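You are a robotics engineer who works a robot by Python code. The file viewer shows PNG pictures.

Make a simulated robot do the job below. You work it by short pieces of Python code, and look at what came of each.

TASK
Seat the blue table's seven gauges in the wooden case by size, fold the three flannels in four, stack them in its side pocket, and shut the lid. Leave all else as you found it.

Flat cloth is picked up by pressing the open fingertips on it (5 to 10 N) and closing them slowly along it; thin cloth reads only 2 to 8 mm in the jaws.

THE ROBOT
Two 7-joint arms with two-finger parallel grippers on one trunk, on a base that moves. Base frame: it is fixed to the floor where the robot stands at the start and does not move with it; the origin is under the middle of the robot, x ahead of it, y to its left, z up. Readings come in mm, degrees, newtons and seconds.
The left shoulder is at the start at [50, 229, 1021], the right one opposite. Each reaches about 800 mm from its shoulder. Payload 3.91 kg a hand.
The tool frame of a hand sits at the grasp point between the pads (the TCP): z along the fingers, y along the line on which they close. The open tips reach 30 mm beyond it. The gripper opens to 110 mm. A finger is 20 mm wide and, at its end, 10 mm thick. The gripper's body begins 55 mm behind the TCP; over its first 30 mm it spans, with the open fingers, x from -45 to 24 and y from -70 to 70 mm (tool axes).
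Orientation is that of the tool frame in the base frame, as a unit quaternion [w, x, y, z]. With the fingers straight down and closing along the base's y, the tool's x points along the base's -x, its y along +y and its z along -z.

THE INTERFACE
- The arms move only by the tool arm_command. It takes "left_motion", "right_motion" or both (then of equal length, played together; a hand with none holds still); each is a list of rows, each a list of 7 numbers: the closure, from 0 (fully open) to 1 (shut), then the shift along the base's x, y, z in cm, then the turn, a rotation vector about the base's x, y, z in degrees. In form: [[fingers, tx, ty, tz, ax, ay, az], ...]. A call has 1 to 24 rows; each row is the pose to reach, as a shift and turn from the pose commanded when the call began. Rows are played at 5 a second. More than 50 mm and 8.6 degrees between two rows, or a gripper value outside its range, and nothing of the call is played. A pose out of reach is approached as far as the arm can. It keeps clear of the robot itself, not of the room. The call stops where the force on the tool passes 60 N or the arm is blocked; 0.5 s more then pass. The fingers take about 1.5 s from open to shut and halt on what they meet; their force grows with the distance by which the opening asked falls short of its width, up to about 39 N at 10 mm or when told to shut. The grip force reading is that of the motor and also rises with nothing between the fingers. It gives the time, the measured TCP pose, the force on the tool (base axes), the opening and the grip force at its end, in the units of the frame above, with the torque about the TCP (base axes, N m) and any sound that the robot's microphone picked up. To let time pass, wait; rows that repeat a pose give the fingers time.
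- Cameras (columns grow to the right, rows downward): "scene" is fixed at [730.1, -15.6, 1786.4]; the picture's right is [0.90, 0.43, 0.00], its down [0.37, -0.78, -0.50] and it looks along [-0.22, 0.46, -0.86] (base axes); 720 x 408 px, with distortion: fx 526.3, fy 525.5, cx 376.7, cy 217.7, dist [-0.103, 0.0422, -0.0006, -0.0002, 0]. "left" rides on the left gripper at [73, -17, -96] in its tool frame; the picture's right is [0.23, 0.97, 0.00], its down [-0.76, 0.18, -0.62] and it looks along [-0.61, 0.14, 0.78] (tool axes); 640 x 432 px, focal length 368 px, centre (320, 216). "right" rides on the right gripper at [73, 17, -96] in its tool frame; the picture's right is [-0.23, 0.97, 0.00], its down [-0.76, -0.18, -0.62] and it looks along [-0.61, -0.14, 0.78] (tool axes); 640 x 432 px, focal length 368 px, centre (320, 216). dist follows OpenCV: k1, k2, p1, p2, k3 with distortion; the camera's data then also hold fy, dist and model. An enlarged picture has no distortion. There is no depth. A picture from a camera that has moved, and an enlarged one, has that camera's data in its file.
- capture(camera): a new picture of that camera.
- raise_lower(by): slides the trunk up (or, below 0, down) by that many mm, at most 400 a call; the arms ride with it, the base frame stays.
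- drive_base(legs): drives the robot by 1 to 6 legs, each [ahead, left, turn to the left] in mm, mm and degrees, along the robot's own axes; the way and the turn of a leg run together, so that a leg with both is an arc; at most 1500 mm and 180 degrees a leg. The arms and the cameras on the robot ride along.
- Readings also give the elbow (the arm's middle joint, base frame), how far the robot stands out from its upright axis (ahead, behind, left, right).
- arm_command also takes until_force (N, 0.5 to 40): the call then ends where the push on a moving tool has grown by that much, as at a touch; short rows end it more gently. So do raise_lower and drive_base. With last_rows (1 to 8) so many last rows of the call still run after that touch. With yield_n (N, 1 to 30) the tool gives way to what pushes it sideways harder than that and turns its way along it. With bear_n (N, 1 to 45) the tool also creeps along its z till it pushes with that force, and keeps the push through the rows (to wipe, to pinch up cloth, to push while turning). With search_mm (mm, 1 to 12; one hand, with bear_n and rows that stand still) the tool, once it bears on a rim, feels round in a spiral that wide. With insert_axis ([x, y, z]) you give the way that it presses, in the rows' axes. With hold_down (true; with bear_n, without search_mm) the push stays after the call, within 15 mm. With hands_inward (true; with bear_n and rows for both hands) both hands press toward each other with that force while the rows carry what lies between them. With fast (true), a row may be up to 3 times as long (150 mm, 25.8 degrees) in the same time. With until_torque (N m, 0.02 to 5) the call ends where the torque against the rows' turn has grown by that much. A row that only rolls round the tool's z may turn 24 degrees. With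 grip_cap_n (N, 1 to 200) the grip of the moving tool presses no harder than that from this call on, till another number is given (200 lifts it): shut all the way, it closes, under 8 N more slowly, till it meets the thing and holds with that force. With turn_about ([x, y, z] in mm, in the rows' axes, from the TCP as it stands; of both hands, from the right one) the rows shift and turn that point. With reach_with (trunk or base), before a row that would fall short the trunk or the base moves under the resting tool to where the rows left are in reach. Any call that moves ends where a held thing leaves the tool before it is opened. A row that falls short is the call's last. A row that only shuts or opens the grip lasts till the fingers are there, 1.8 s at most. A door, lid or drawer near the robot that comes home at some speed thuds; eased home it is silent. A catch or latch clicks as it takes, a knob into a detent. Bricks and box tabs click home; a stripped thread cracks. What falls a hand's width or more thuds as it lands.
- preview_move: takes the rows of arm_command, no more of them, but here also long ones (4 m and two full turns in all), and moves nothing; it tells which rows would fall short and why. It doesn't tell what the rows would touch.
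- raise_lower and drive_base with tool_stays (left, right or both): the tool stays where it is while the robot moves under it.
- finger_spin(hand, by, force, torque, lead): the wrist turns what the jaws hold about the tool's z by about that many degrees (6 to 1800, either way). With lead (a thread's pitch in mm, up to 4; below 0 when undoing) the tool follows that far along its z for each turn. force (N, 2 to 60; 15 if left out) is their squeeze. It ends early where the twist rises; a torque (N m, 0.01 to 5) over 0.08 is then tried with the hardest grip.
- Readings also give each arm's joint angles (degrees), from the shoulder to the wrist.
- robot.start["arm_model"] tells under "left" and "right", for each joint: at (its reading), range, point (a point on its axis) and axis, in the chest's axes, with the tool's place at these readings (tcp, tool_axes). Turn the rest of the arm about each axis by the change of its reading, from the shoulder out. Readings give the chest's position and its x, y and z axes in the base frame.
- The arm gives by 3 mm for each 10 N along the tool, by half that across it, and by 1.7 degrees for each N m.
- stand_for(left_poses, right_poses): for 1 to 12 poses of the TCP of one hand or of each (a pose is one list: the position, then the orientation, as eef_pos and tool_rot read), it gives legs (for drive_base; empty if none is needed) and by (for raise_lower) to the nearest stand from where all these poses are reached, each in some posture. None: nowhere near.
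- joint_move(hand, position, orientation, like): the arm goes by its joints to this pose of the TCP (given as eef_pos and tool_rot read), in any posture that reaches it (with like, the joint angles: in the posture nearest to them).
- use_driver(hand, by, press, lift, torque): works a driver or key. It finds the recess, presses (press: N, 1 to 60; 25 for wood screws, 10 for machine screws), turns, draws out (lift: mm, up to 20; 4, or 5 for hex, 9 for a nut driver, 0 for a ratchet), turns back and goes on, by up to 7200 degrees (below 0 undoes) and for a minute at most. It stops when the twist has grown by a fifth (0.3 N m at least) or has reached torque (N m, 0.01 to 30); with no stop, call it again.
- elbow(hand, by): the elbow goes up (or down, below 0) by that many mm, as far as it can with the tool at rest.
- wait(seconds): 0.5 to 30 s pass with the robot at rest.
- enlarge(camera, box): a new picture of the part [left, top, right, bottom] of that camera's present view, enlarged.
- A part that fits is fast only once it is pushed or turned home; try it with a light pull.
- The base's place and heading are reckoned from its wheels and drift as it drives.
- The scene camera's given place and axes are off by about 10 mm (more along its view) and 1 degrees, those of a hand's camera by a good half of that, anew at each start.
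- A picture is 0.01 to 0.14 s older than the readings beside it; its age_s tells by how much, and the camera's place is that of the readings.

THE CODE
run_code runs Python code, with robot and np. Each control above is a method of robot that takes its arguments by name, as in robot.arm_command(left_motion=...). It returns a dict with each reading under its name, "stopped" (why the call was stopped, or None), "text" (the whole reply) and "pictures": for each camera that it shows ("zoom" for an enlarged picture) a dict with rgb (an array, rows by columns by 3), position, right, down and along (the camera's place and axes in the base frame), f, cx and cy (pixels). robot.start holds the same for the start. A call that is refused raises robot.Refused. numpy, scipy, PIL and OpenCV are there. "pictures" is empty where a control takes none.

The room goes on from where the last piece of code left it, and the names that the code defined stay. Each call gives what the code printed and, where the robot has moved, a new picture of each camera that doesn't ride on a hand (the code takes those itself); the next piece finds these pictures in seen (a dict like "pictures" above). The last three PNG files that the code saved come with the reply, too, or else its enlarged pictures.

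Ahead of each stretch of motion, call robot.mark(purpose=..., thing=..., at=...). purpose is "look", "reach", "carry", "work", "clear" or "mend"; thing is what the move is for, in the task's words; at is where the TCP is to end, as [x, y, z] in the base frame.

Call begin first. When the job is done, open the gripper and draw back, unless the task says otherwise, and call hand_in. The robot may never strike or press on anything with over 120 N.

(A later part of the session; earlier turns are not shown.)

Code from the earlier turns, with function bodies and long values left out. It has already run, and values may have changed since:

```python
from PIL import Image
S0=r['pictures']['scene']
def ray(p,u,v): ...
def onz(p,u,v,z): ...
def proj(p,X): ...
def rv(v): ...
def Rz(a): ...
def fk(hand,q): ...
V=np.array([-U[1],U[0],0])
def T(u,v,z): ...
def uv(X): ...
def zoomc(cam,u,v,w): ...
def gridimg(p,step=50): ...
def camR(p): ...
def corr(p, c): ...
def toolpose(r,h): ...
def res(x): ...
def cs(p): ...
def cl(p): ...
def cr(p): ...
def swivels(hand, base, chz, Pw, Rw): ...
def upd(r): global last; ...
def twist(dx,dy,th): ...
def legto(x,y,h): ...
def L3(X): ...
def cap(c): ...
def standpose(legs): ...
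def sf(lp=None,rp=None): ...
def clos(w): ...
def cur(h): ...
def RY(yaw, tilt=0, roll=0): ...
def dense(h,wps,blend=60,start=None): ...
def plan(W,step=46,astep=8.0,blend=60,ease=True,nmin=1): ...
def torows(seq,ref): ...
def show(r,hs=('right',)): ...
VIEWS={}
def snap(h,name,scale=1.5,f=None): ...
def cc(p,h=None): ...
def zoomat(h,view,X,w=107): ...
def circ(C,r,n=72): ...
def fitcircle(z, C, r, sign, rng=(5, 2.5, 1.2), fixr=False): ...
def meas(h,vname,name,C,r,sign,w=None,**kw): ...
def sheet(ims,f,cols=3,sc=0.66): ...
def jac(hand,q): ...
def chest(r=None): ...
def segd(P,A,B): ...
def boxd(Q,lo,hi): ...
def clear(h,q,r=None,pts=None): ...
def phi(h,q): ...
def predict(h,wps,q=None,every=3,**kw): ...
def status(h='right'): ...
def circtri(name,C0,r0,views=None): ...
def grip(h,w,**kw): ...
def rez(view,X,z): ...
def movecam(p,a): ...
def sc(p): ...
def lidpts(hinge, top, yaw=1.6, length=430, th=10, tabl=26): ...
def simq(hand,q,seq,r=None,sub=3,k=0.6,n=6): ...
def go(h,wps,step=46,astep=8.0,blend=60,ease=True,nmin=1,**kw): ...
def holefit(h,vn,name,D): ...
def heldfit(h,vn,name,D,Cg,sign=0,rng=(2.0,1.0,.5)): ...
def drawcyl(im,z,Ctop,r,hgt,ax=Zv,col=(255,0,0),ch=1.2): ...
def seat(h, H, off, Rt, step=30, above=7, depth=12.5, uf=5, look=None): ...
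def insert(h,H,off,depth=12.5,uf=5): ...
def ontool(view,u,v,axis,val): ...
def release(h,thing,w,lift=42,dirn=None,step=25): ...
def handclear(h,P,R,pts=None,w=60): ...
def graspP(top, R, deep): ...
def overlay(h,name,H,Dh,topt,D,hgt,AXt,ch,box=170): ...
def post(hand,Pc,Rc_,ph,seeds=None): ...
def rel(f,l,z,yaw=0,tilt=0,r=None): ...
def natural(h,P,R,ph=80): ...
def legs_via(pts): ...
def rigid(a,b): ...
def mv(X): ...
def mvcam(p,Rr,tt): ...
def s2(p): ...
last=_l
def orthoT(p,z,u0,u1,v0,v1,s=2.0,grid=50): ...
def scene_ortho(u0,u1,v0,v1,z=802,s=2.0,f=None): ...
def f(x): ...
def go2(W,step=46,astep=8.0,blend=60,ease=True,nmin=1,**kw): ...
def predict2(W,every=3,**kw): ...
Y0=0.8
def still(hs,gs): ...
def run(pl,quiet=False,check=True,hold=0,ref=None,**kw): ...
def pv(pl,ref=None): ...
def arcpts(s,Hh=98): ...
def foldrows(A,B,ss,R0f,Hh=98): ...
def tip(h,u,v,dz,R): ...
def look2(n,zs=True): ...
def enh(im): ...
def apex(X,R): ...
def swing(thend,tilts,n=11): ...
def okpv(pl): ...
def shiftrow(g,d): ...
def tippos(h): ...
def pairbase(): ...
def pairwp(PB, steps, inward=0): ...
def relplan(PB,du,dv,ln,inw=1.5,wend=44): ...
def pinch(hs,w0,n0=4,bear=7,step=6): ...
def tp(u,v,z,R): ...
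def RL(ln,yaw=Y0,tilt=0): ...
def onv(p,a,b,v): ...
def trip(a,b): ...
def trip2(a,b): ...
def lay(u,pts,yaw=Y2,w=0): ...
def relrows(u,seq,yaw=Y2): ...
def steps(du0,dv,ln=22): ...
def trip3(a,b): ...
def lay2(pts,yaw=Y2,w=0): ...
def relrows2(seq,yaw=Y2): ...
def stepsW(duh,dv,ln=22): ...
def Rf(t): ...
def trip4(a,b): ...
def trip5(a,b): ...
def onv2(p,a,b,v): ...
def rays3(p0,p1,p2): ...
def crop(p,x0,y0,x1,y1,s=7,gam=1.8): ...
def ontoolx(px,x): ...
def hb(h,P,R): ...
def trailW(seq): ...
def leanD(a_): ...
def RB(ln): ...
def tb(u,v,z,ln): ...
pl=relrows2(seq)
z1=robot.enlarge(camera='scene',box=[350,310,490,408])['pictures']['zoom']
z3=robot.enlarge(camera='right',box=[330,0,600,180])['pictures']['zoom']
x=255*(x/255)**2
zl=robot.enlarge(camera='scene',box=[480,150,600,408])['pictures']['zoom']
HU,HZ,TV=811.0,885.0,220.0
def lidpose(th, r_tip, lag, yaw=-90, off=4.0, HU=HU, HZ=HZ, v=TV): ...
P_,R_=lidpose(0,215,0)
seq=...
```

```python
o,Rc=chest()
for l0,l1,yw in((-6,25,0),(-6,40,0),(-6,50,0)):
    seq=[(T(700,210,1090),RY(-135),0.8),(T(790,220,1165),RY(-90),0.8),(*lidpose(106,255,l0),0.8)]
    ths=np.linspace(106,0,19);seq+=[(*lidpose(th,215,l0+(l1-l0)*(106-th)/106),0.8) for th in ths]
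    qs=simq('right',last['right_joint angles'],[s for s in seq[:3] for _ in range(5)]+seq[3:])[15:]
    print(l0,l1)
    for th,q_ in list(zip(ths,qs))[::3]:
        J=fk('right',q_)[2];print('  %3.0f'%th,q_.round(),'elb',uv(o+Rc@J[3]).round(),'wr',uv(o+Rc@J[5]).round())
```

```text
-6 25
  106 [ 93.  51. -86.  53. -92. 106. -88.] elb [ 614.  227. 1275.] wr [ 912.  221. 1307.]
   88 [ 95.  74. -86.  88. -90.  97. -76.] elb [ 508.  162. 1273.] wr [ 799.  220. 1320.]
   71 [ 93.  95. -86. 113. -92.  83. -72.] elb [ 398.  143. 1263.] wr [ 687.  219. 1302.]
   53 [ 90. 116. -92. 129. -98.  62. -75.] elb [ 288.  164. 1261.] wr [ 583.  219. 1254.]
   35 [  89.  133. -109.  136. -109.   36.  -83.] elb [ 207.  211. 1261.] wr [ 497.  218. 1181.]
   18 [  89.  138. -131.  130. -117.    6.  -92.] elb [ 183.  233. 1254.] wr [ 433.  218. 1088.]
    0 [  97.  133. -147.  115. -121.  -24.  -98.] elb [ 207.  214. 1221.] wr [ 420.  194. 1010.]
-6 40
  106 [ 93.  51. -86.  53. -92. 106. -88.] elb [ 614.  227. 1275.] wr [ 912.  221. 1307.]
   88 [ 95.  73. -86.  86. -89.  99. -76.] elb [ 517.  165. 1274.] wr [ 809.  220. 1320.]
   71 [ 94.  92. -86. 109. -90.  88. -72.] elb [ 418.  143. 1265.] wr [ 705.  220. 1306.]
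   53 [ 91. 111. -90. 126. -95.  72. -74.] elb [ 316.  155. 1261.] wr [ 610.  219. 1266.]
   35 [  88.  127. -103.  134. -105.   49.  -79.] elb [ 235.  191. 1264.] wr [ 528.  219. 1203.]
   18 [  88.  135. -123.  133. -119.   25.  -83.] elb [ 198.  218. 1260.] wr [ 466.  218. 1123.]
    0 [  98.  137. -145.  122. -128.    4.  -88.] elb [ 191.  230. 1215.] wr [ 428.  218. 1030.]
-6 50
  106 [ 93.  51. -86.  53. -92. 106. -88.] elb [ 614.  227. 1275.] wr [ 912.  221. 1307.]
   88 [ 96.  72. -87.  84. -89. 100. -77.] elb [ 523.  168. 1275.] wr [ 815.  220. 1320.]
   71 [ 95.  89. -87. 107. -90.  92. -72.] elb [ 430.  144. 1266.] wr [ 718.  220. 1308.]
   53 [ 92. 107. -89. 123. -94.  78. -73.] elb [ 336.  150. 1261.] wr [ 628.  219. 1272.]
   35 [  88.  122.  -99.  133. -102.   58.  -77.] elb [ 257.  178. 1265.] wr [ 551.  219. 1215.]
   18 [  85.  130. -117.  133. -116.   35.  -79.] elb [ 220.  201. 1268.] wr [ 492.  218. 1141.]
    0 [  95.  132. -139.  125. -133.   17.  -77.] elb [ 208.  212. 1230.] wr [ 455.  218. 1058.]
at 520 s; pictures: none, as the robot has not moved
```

```python
p=s2(S0);c=proj(p,T(868,220,1095))
ztab=robot.enlarge(camera='scene',box=[int(c[0]-35),int(c[1]-28),int(c[0]+35),int(c[1]+28)])['pictures']['zoom'];Image.fromarray(gridimg(ztab)).resize((1440,822)).save('b.png')
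Ph,Rh=lidpose(106,265,-6)
wps=[(T(705,208,1095),RY(-145),36),(T(790,220,1175),RY(-98),30),(Ph,Rh,30)]
qs=predict('right',wps,every=2)
```

```text
0 [ 691.7  200.9 1016.6] err 0 phi 82 elb [ 403.9  142.9 1267.4] clr [452.9 442.7 170.3  76.3] [ 68.  94. -79. 108. -92.  79.  10.]
2 [ 698.6  204.5 1056.5] err 0 phi 87 elb [ 405.7  142.9 1268.3] clr [451.9 441.3 186.8  77.4] [ 71.  94. -75. 109. -90.  86.  -5.]
4 [ 714.3  208.6 1094.8] err 0 phi 92 elb [ 421.6  143.5 1265.1] clr [437.9 425.3 201.8  92.2] [ 74.  91. -70. 106. -89.  94. -19.]
6 [ 734.4  212.1 1121.6] err 0 phi 97 elb [ 445.6  146.1 1261.2] clr [414.2 401.2 210.4  90.2] [ 77.  86. -67. 102. -89. 100. -34.]
8 [ 761.1  215.7 1146.6] err 0 phi 101 elb [ 477.8  152.5 1259. ] clr [382.8 369.8 218.3  66.7] [ 81.  80. -66.  96. -90. 105. -49.]
10 [ 790.5  218.4 1163.4] err 0 phi 104 elb [ 509.9  162.6 1261.3] clr [353.1 340.1 222.6  44.5] [ 85.  74. -67.  89. -92. 108. -66.]
12 [ 873.5  220.1 1169.5] err 0 phi 105 elb [ 609.8  224.2 1280.3] clr [271.9 258.9 197.7  31.6] [ 94.  52. -75.  55. -98. 114. -86.]
13 [ 893.1  220.1 1168.2] err 0 phi 102 elb [ 634.2  250.1 1290.1] clr [257.4 244.4 193.2  33.3] [ 96.  46. -80.  43. -98. 113. -93.]
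at 520 s; pictures: b.png
```

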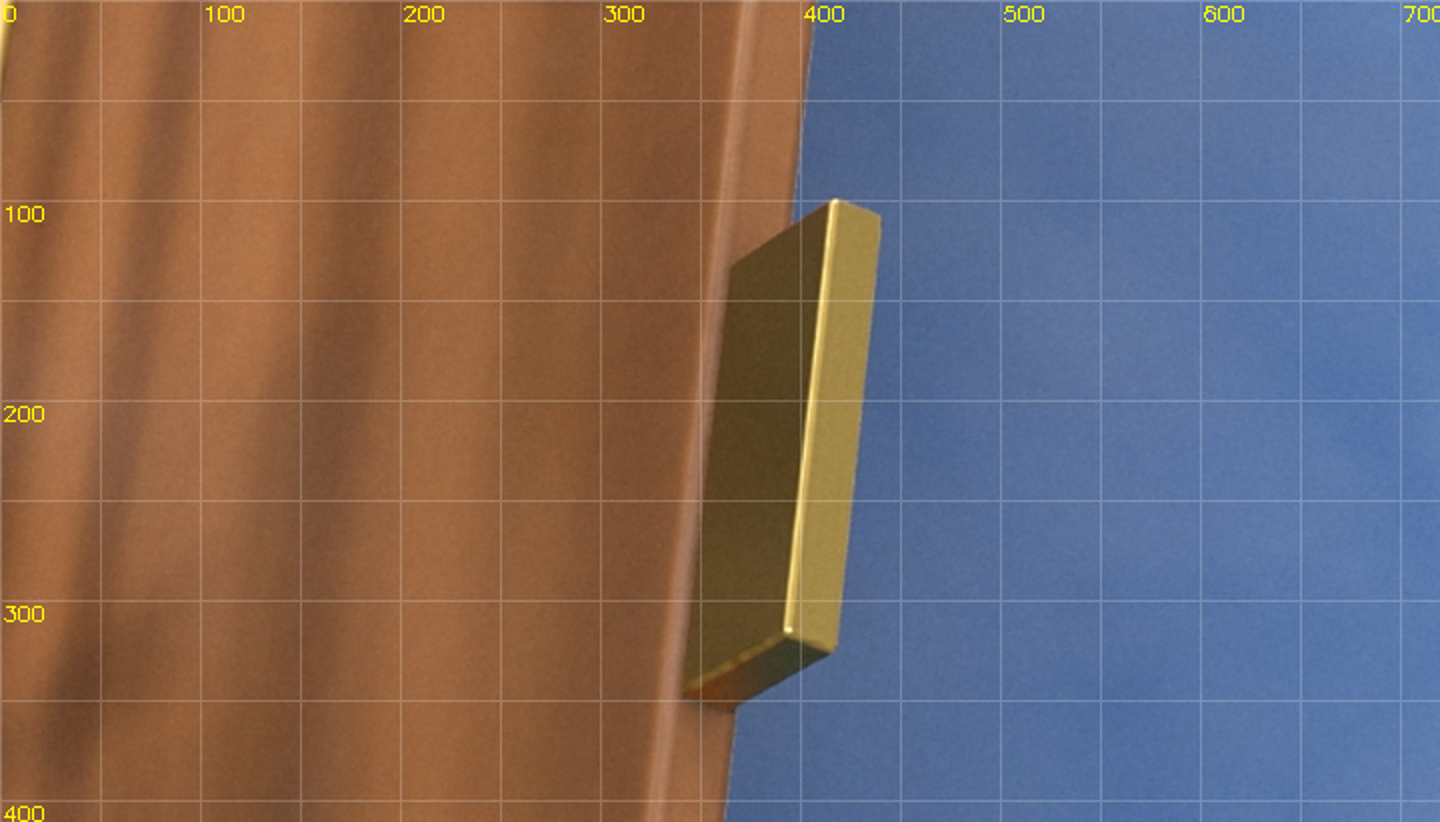

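```python
Ph,Rh=lidpose(106,262,-10)
wps=[(T(705,208,1095),RY(-145),36),(T(795,220,1172),RY(-98),30),(Ph,Rh,30)]
robot.mark(purpose='reach',thing='lid',at=L3(lidpose(106,215,-8)[0]))
r=go('right',wps,step=40)
b=snap('right','L1r',1.5,'a.png');status('right')
p=s2(S0);c=proj(p,T(868,220,1110))
zq=robot.enlarge(camera='scene',box=[int(c[0]-60),int(c[1]-50),int(c[0]+60),int(c[1]+40)])['pictures']['zoom'];Image.fromarray(gridimg(zq)).resize((1080,616)).save('b.png')
```

```text
right t 523.1 tcp [ 890.6  220.1 1165.3] yaw -89.1 z [-11.3   0.3 -99.4] F [0.4, -0.4, 0.0] w 31.5 gf 0.0 elb [ 621.5  234.5 1278.9] q [  92.8   49.3  -73.8   50.2 -100.3  111.7  -89.9] chz 1262.6
   > right joints allow a turn about the tool's z of: [260.0, -80.0]
phi 106 clr [261.4 248.4 191.6  29.1]
at 523 s; pictures: scene, a.png, b.png
```

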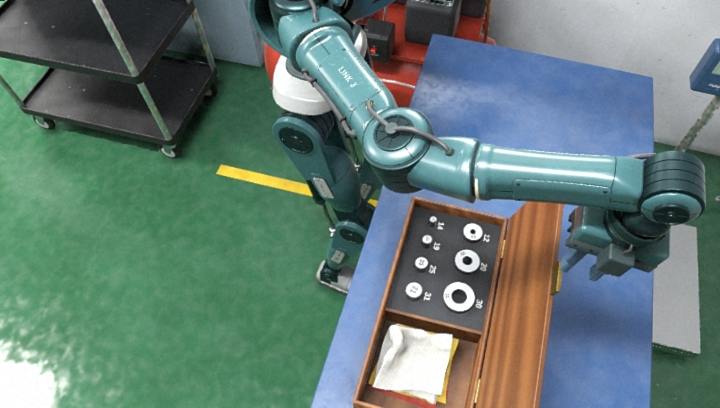

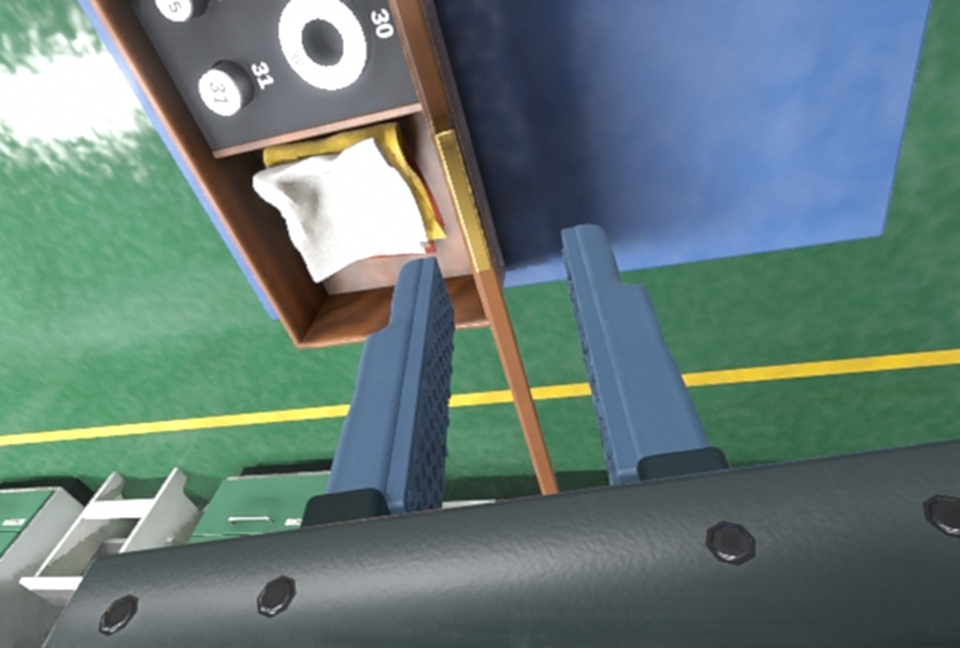

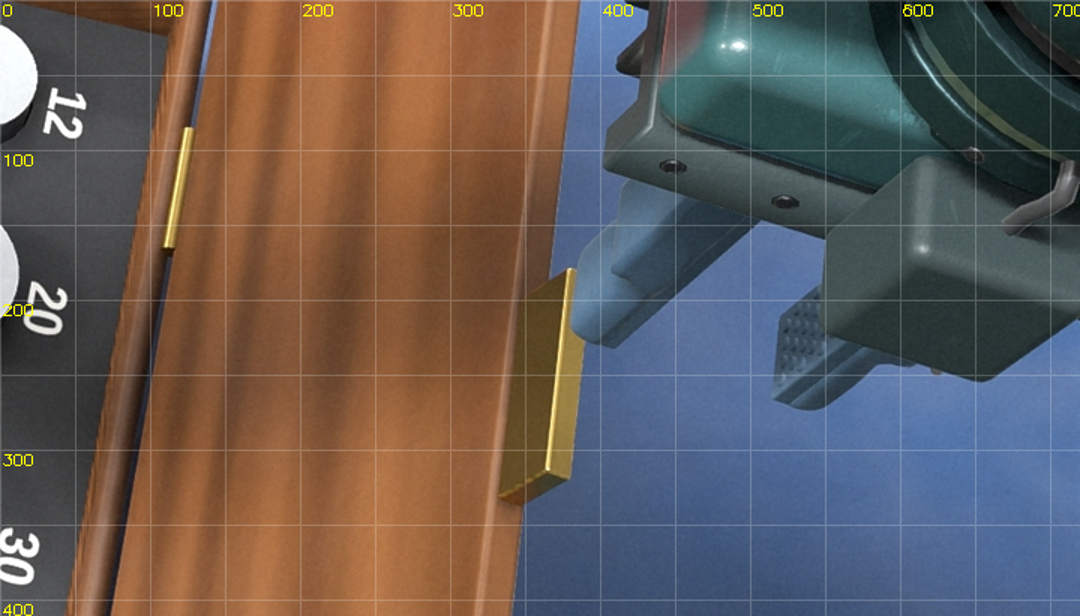

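```python
g=cc(VIEWS['L1r']);zt=s2(ztab);zs=s2(zq);P,R=cur('right');w=last['right_grip_width']
# scene-to-hand offset from the two fingertip corners
for px,y in(((773,399),w/2),((612,346),-w/2)):
    X=P+R@[-10,y,30];o_,d=ray(zs,px[0]/1.5,px[1]/1.5);off=(o_+d*((X-o_)@d))-X;print('off',uv(off))
def tri6(a,b,off):
    o1,d1=ray(zt,a[0]/2,a[1]/2);o1=o1-off;o2,d2=ray(g,b[0]/1.5,b[1]/1.5);A_=np.zeros((3,3));b_=np.zeros(3)
    for o_,d in((o1,d1),(o2,d2)): M=np.eye(3)-np.outer(d,d);A_+=M;b_+=M@o_
    X=np.linalg.solve(A_,b_);return uv(X),round(float(np.linalg.norm(np.cross(X-o1,d1))),1)
for a_,b_ in(((833,199),(437,134)),((880,215),(455,130)),((788,632),(477,273)),((836,652),(493,269))): print(tri6(a_,b_,off),tri6(a_,b_,0*off))
for nm,px,z in[('front right outer',(300,346),886),('div front',(215,155),860),('div back',(421,107),860),('g31',(222,90),879),('r30',(321,38),871),('floor FR',(328,294),809)]: print(nm,uv(onz(g,px[0]/1.5,px[1]/1.5,z)))
print('hinge scene',[uv(onz(zs,a_/1.5,b_/1.5,887)) for a_,b_ in((189,128),(169,248))])
```

```text
off [ 6.9 -2.7  0.5]
off [ 4.8 -1.4  0.4]
(array([ 869.7,  247.3, 1098.6]), 0.4) (array([ 872.2,  246.7, 1100. ]), 2.8)
(array([ 874.9,  247.3, 1097.7]), 0.2) (array([ 877.4,  246.6, 1099. ]), 2.6)
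(array([ 870.4,  198. , 1099.2]), 0.6) (array([ 872.9,  197.5, 1099.9]), 3.1)
(array([ 875.8,  197.9, 1097.7]), 0.4) (array([ 878.2,  197.3, 1098.3]), 2.9)
front right outer [621.9   4.4 886. ]
div front [621.5 185.8 860. ]
div back [796.5 189.9 860. ]
g31 [666.5 233.3 879. ]
r30 [747.  248.5 871. ]
floor FR [625.7   8.9 809. ]
hinge scene [array([811.9, 381.2, 887. ]), array([812.8, 340.9, 887. ])]
at 523 s; pictures: none, as the robot has not moved
```

```python
HU,HZ,TV,RE=809.0,886.0,222.5,221.5
def fork(th,dl=None,s=19.0,g=None,dn=0.0):
    if dl is None: dl=-8+56*(106-th)/106
    t_,d_=np.radians(th),np.radians(dl)
    if g is None: g=(8+7+2*max(dl,0)/48+s*max(np.sin(d_),0))/np.cos(d_)
    L=np.array([RE-s*np.cos(d_),dn-s*np.sin(d_)]);C=L+g/2*np.array([-np.sin(d_),np.cos(d_)])
    er=np.array([-np.cos(t_),np.sin(t_)]);en=np.array([np.sin(t_),np.cos(t_)]);q=np.array([HU,HZ])+er*C[0]+en*C[1]
    R=Rz(Y0)@rv(V*(th+dl-90))@RY(-90)
    return T(q[0],TV,q[1])-R@[0,0,30],R,g
for th in(106,90,60,30,10,0): P_,R_,g_=fork(th);print(th,uv(P_+R_@[0,0,30]),round(g_,1))
Pa,Ra,_=fork(106,s=-8,g=28,dn=-11);Pb,Rb,_=fork(106,g=22,dn=-8)
robot.mark(purpose='reach',thing='lid',at=L3(Pb))
r=go('right',[(Pa,Ra,28),(Pb,Rb,22)],step=18,blend=8)
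b=snap('right','L2r',1.5,'a.png')
if r and not r['stopped']:
    seq=[]
    for th,g_,dn in((105.5,19,-6),(104,16,-3),(102,16,0),(100,16,0),(98,16,0),(96,16,0)):
        P_,R_,_=fork(th,g=g_,dn=dn);seq.append((P_,R_,clos(g_)))
    robot.mark(purpose='work',thing='lid',at=L3(fork(0)[0]))
    r=run({'right':seq},until_force=8)
    b=snap('right','L3r',1.5,'b.png')
```

```text
106 [ 874.9  222.5 1079.1] 15.1
90 [ 816.4  222.5 1088.4] 15.2
60 [ 713.4  222.5 1062. ] 21.9
30 [639.9 222.5 987.2] 31.2
10 [618.4 222.5 921.6] 40.4
0 [617.5 222.5 887.4] 46.5
right t 524.5 tcp [ 874.   222.3 1110.7] yaw -89.6 z [-13.4  -0.6 -99.1] F [0.5, -0.7, 0.3] w 23.5 gf 0.0 elb [ 602.   216.6 1253. ] q [ 85.6  54.2 -73.9  59.3 -98.4 107.  -85.3] chz 1262.6
   > right joints allow a turn about the tool's z of: [260.0, -80.0]
right t 526.5 tcp [ 840.8  222.4 1116.9] yaw -88.9 z [ -5.9   0.2 -99.8] F [1.4, -0.7, 0.7] w 15.6 gf 1.1 elb [ 559.3  186.3 1251. ] q [ 83.2  63.9 -71.6  74.9 -95.5 104.5 -80. ] chz 1262.6
   > right joints allow a turn about the tool's z of: [250.0, -90.0]
at 527 s; pictures: scene, a.png, b.png
```

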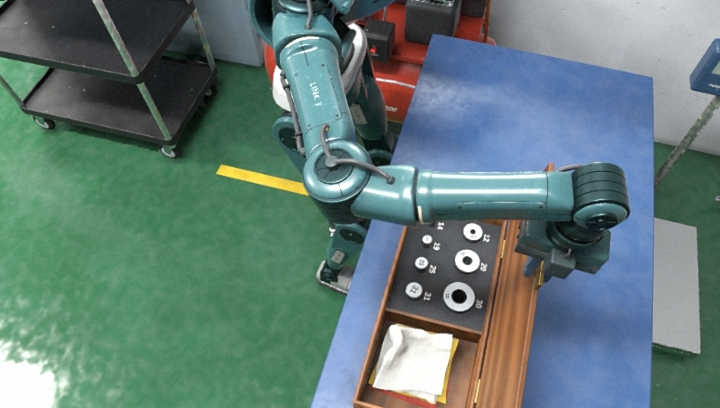

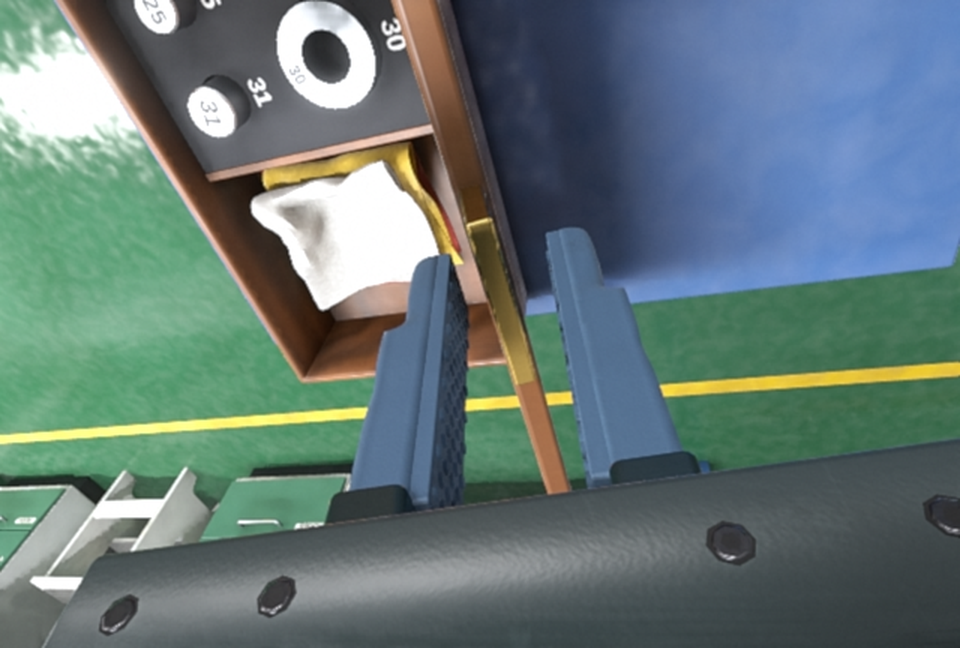

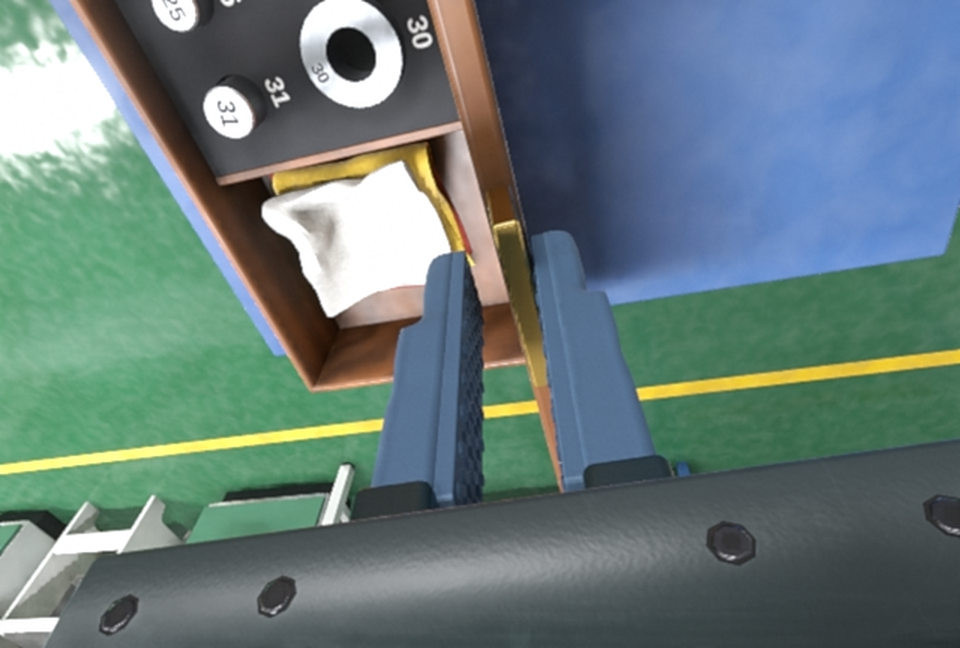

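```python
ths=[93.5,90,86,81.5,76.5,71.5,66.5,61.5,56.5,51.5,46.5,41.5,36.5,31.5,27,22.5,18.5,15,12.5,11]
seq=[]
for th in ths: P_,R_,g_=fork(th);seq.append((P_,R_,clos(max(g_,16))))
print(robot.preview_move(right_motion=torows(seq+[(*fork(t)[:2],clos(fork(t)[2])) for t in(5,0,-4)],cur('right')))['text'])
robot.mark(purpose='work',thing='lid',at=L3(fork(0)[0]))
r=run({'right':seq})
b=snap('right','L4r',1.5,'a.png')
p=s2(S0);c=proj(p,T(620,222,920))
zq=robot.enlarge(camera='scene',box=[int(c[0]-70),int(c[1]-45),int(c[0]+70),int(c[1]+45)])['pictures']['zoom'];Image.fromarray(zq['rgb']).resize((1080,616)).save('b.png')
```

```text
every row is in reach
right t 530.8 tcp [600.9 222.1 948.2] yaw -89.5 z [ 60.3   1.1 -79.7] F [-2.0, -0.9, -0.1] w 38.1 gf 1.3 elb [ 243.   186.6 1272.1] q [  82.5  124.7 -124.7  129.4 -134.    21.   -63.2] chz 1262.3
   > right joints allow a turn about the tool's z of: [270.0, -140.0]
at 531 s; pictures: scene, a.png, b.png
```

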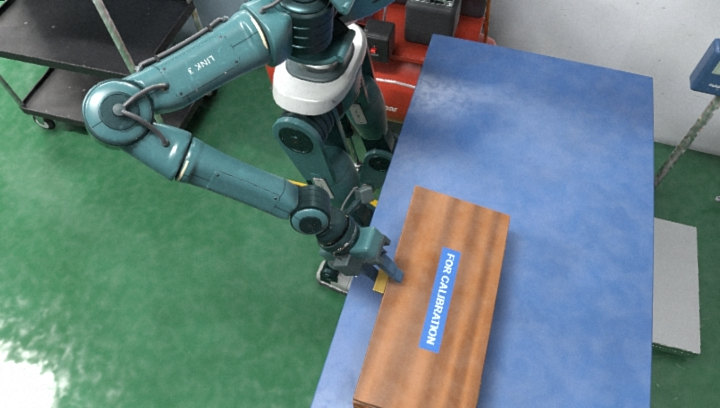

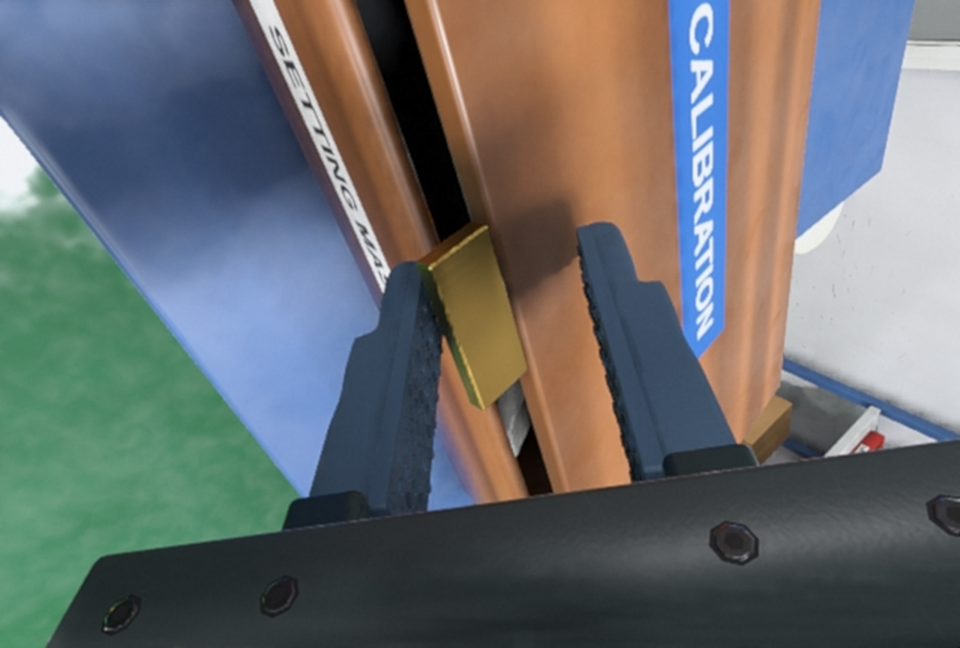

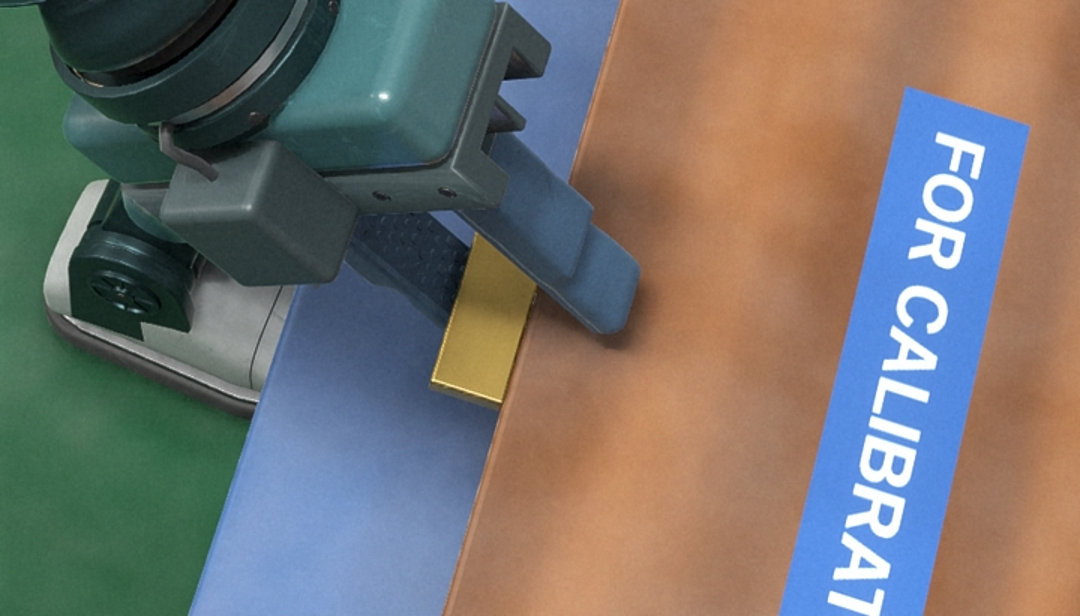

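```python
g=cc(VIEWS['L4r'])
print('rim outer',[uv(onz(g,a_/1.5,b_/1.5,884)) for a_,b_ in((335,10),(400,190),(470,400))],'inner',[uv(onz(g,a_/1.5,b_/1.5,886)) for a_,b_ in((358,5),(432,215))])
P0_,R0_,g0=fork(0);print('lower tip',uv(P0_+R0_@[0,-g0/2,30]),'upper tip',uv(P0_+R0_@[0,g0/2,30]))
face=min(uv(onz(g,a_/1.5,b_/1.5,884))[0] for a_,b_ in((335,10),(400,190),(470,400)))
if face-uv(P0_+R0_@[0,-g0/2,30])[0]>4:
    seq=[]
    for th in (9,7,5,3.5,2,1,0): P_,R_,g_=fork(th);seq.append((P_,R_,clos(g_)))
    for dz in (3,6,9,12,15,18): seq.append((P0_-[0,0,dz],R0_,clos(g0)))
    robot.mark(purpose='work',thing='lid',at=L3(P0_-[0,0,10]))
    r=run({'right':seq},until_force=7);print(r['text'][-400:])
    b=snap('right','L5r',1.5,'a.png')
```

```text
rim outer [array([614.8, 287.9, 884. ]), array([615.2, 239.8, 884. ]), array([613.8, 150.9, 884. ])] inner [array([620.1, 287.5, 886. ]), array([621.7, 228.8, 886. ])]
lower tip [600.2 222.3 871.9] upper tip [634.8 222.7 903. ]
right t 533.9 tcp [598.3 222.4 905. ] yaw -89.2 z [ 67.    0.6 -74.2] F [0.5, -0.9, 1.1] w 45.9 gf 0.1 elb [ 228.7  198.2 1222.9] q [  97.6  127.8 -142.3  123.3 -146.6   15.4  -61.8] chz 1262.2
   > right joints allow a turn about the tool's z of: [270.0, -130.0]
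   > heard: thud
   > stopped in row 11 (right hand): the force on the tool changed by as much as was asked; the commanded pose now lies on the row's line, as far along as the tool got
obot x, y, heading: [226.0, 734.4, 10.8]
stands out: [360.0, 300.0, 600.0, 550.0]
chest position: [227.1, 730.4, 1262.2]
chest axes: [[0.9826, 0.186, 0.0001], [-0.186, 0.9826, -0.0001], [-0.0001, 0.0001, 1.0]]
heard: thud
stops so far: 2
stopped in row 11 (right hand): the force on the tool changed by as much as was asked; the commanded pose now lies on the row's line, as far along as the tool got
at 534 s; pictures: scene, a.png
```

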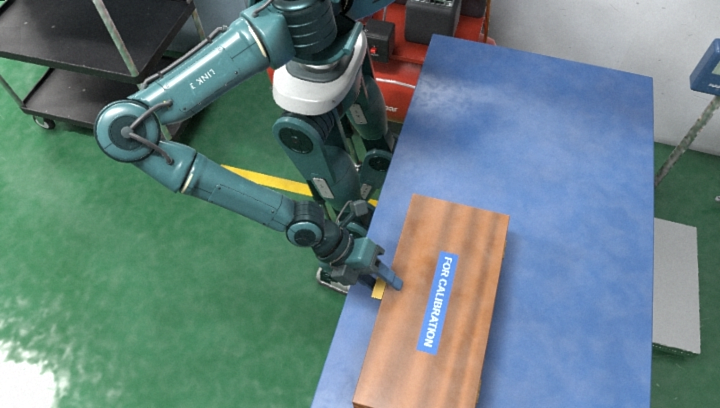

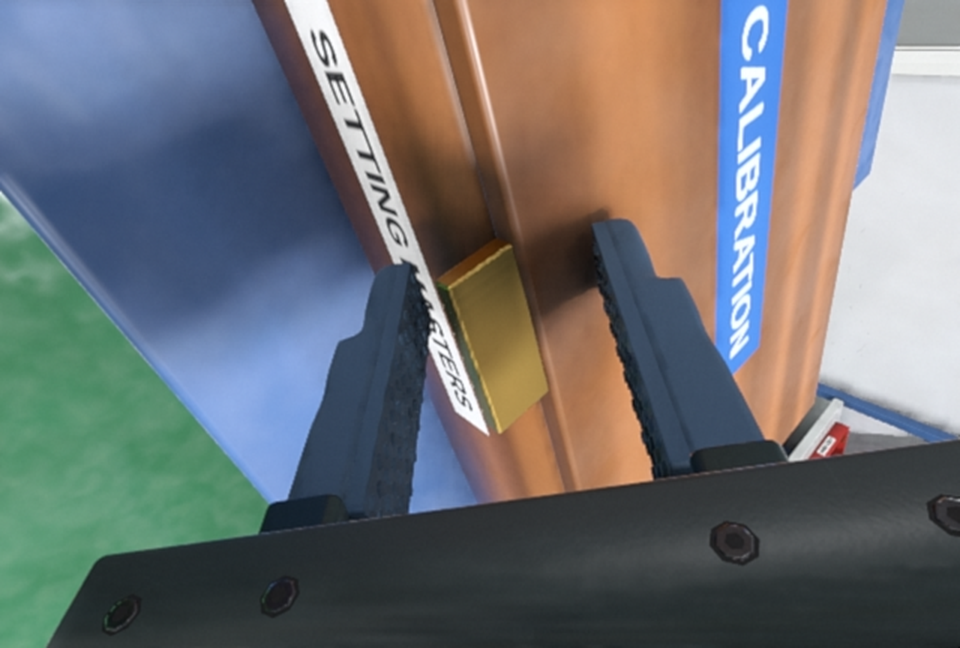

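```python
z3=robot.enlarge(camera='right',box=[220,0,420,200])['pictures']['zoom'];Image.fromarray(z3['rgb']).resize((1120,756)).save('b.png')
P,R=cur('right');ax_=R@[0,0,-1]
Rend=Rz(Y0)@rv(V*-28)@RY(-90)
seq=[(P+ax_*2+T(-1,0,0),R,clos(56)),(P+ax_*12+T(-3,0,0),R,clos(62)),(P+ax_*30+T(-5,0,0),R,clos(68))]
Pend=T(560,235,1030)
robot.mark(purpose='clear',thing='lid',at=L3(Pend))
pl={'right':seq+[(P+ax_*48+T(-3,0,10),rv(V*3)@R,clos(80)),(T(560,226,985),rv(V*8)@R,clos(94)),(T(560,231,1014),rv(V*12)@R,clos(106)),(Pend,rv(V*14)@R,clos(110)),(Pend,rv(V*14)@R,clos(110))]}
r=run(pl)
b=snap('right','L6r',1.5,'a.png')
```

```text
right t 535.6 tcp [ 559.   235.7 1030.1] yaw -89.6 z [ 46.7   0.2 -88.4] F [0.0, -1.2, 0.8] w 109.8 gf 0.1 elb [ 262.1  221.  1415.1] q [  43.2  135.9  -89.   141.8 -109.9   17.2  -68.1] chz 1262.3
   > right joints allow a turn about the tool's z of: [260.0, -160.0]
at 536 s; pictures: scene, b.png, a.png
```

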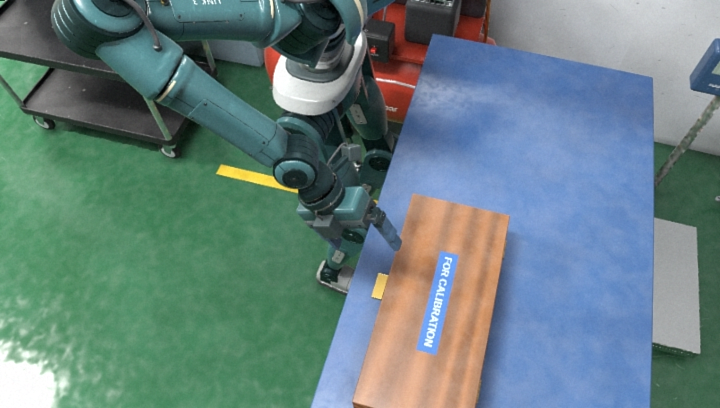

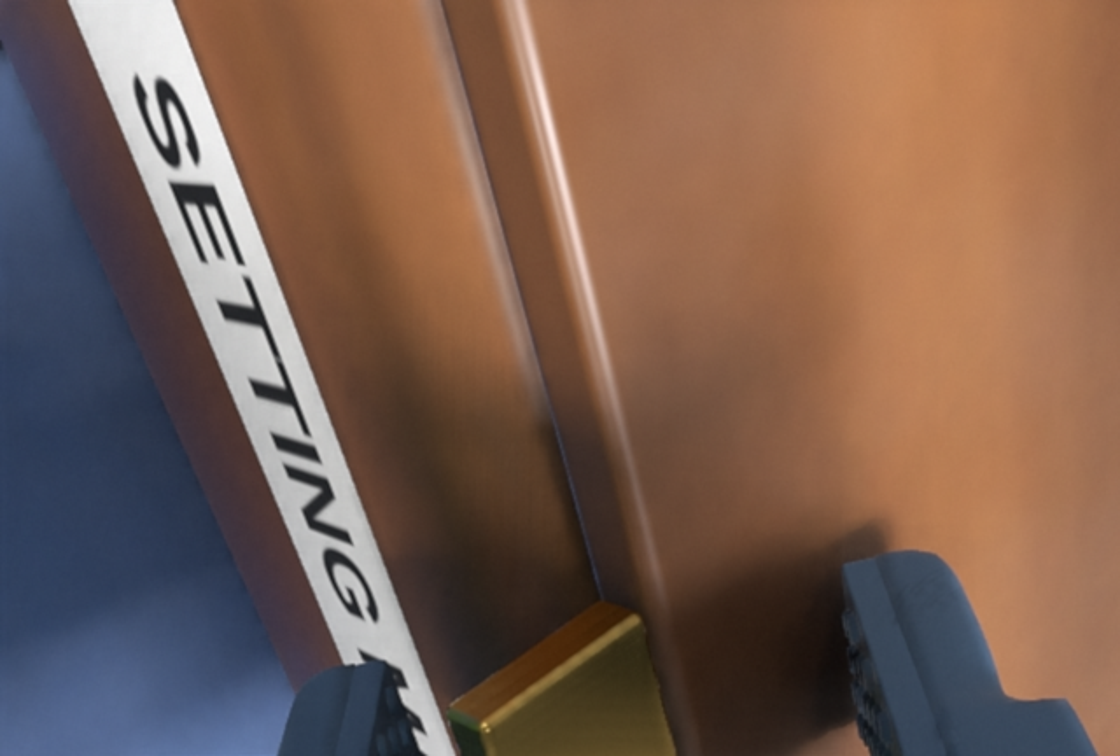

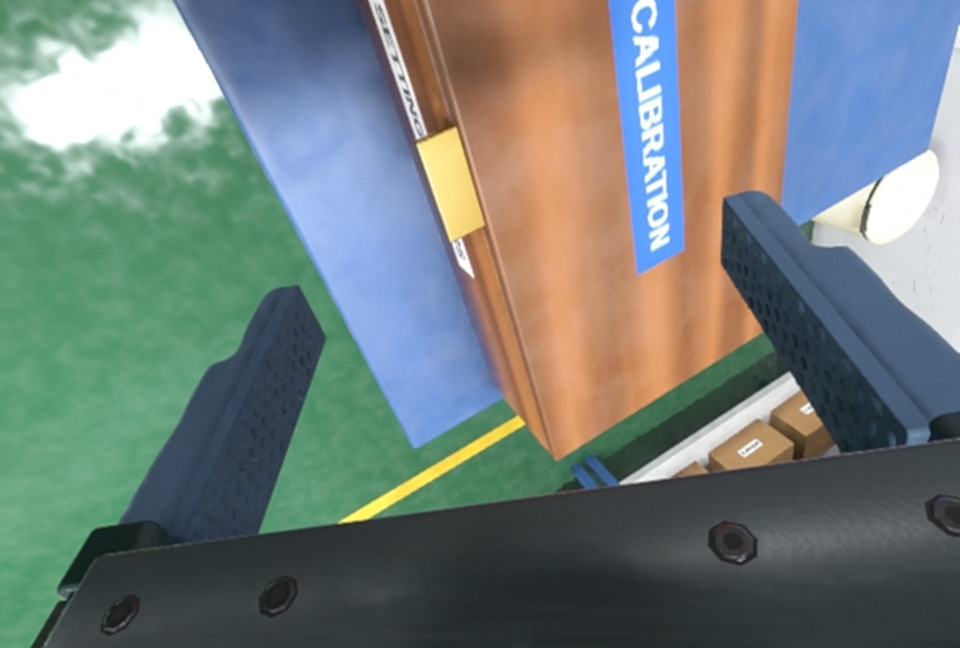

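```python
now=robot.capture(camera='scene')['pictures']['scene']['rgb'];st0=robot.start['pictures']['scene']['rgb']
Image.fromarray(np.vstack([st0,now]).astype(np.uint8)).resize((1080,1224)).save('a.png')
show(last,['left','right'])
```

```text
left t 535.6 tcp [ 625.2 1040.5  999.5] yaw 70.0 z [ -3.   -8.4 -99.6] F [0.4, -0.8, -0.1] w 109.8 gf 0.0 elb [ 389.6 1221.9 1260. ] q [ 80.1  93.2 -96.9 131.4 -95.9  75.5 -72.7] chz 1262.3
right t 535.6 tcp [ 559.   235.7 1030.1] yaw -89.6 z [ 46.7   0.2 -88.4] F [0.0, -1.2, 0.8] w 109.8 gf 0.1 elb [ 262.1  221.  1415.1] q [  43.2  135.9  -89.   141.8 -109.9   17.2  -68.1] chz 1262.3
   > right joints allow a turn about the tool's z of: [260.0, -160.0]
at 536 s; pictures: a.png
```

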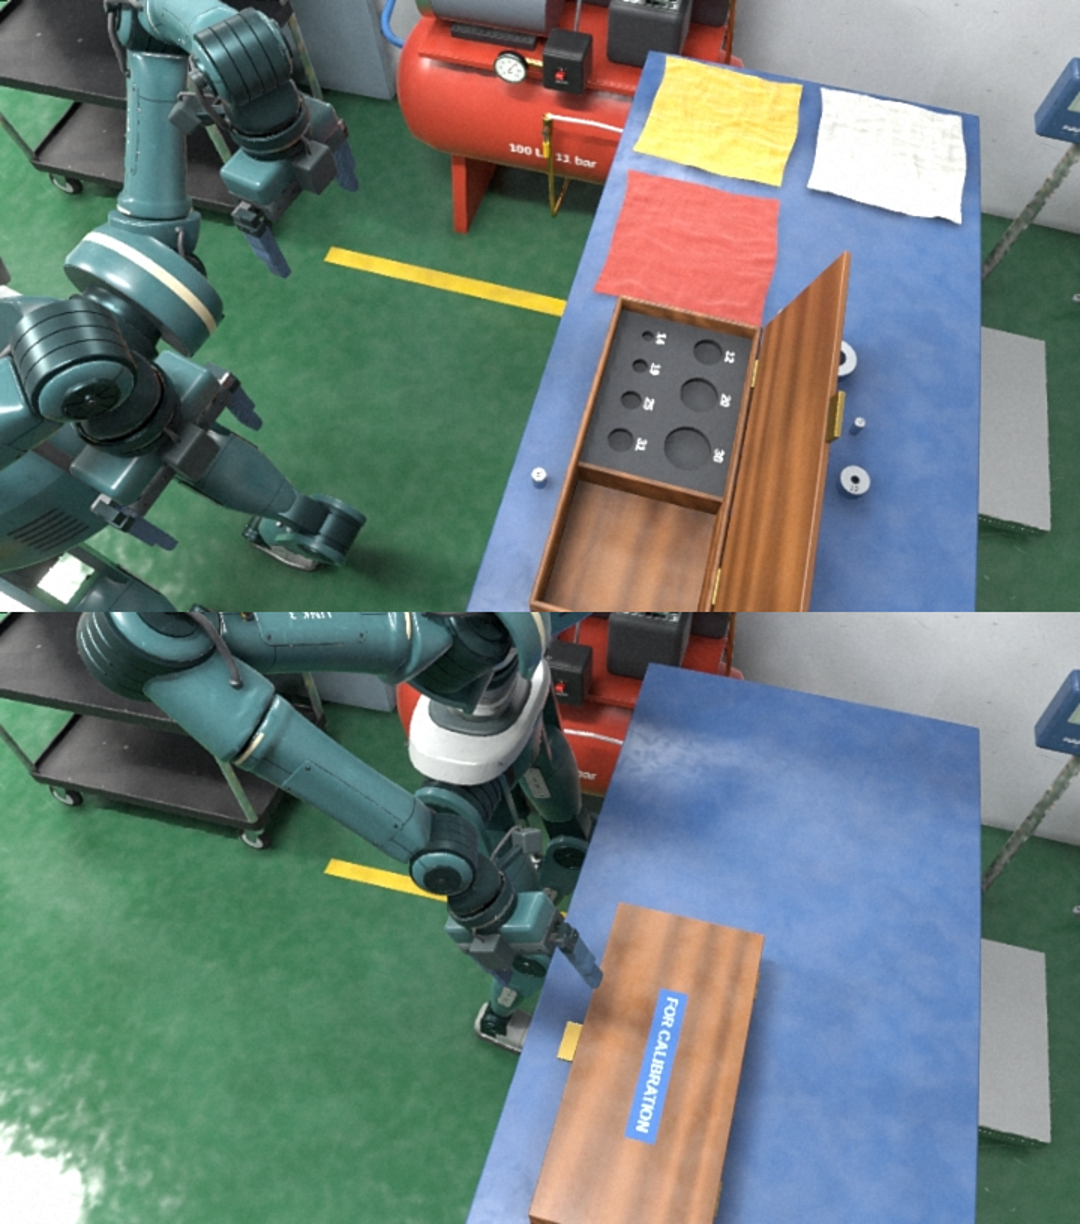

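Request:
hand_in()

```text
Handed in.
```

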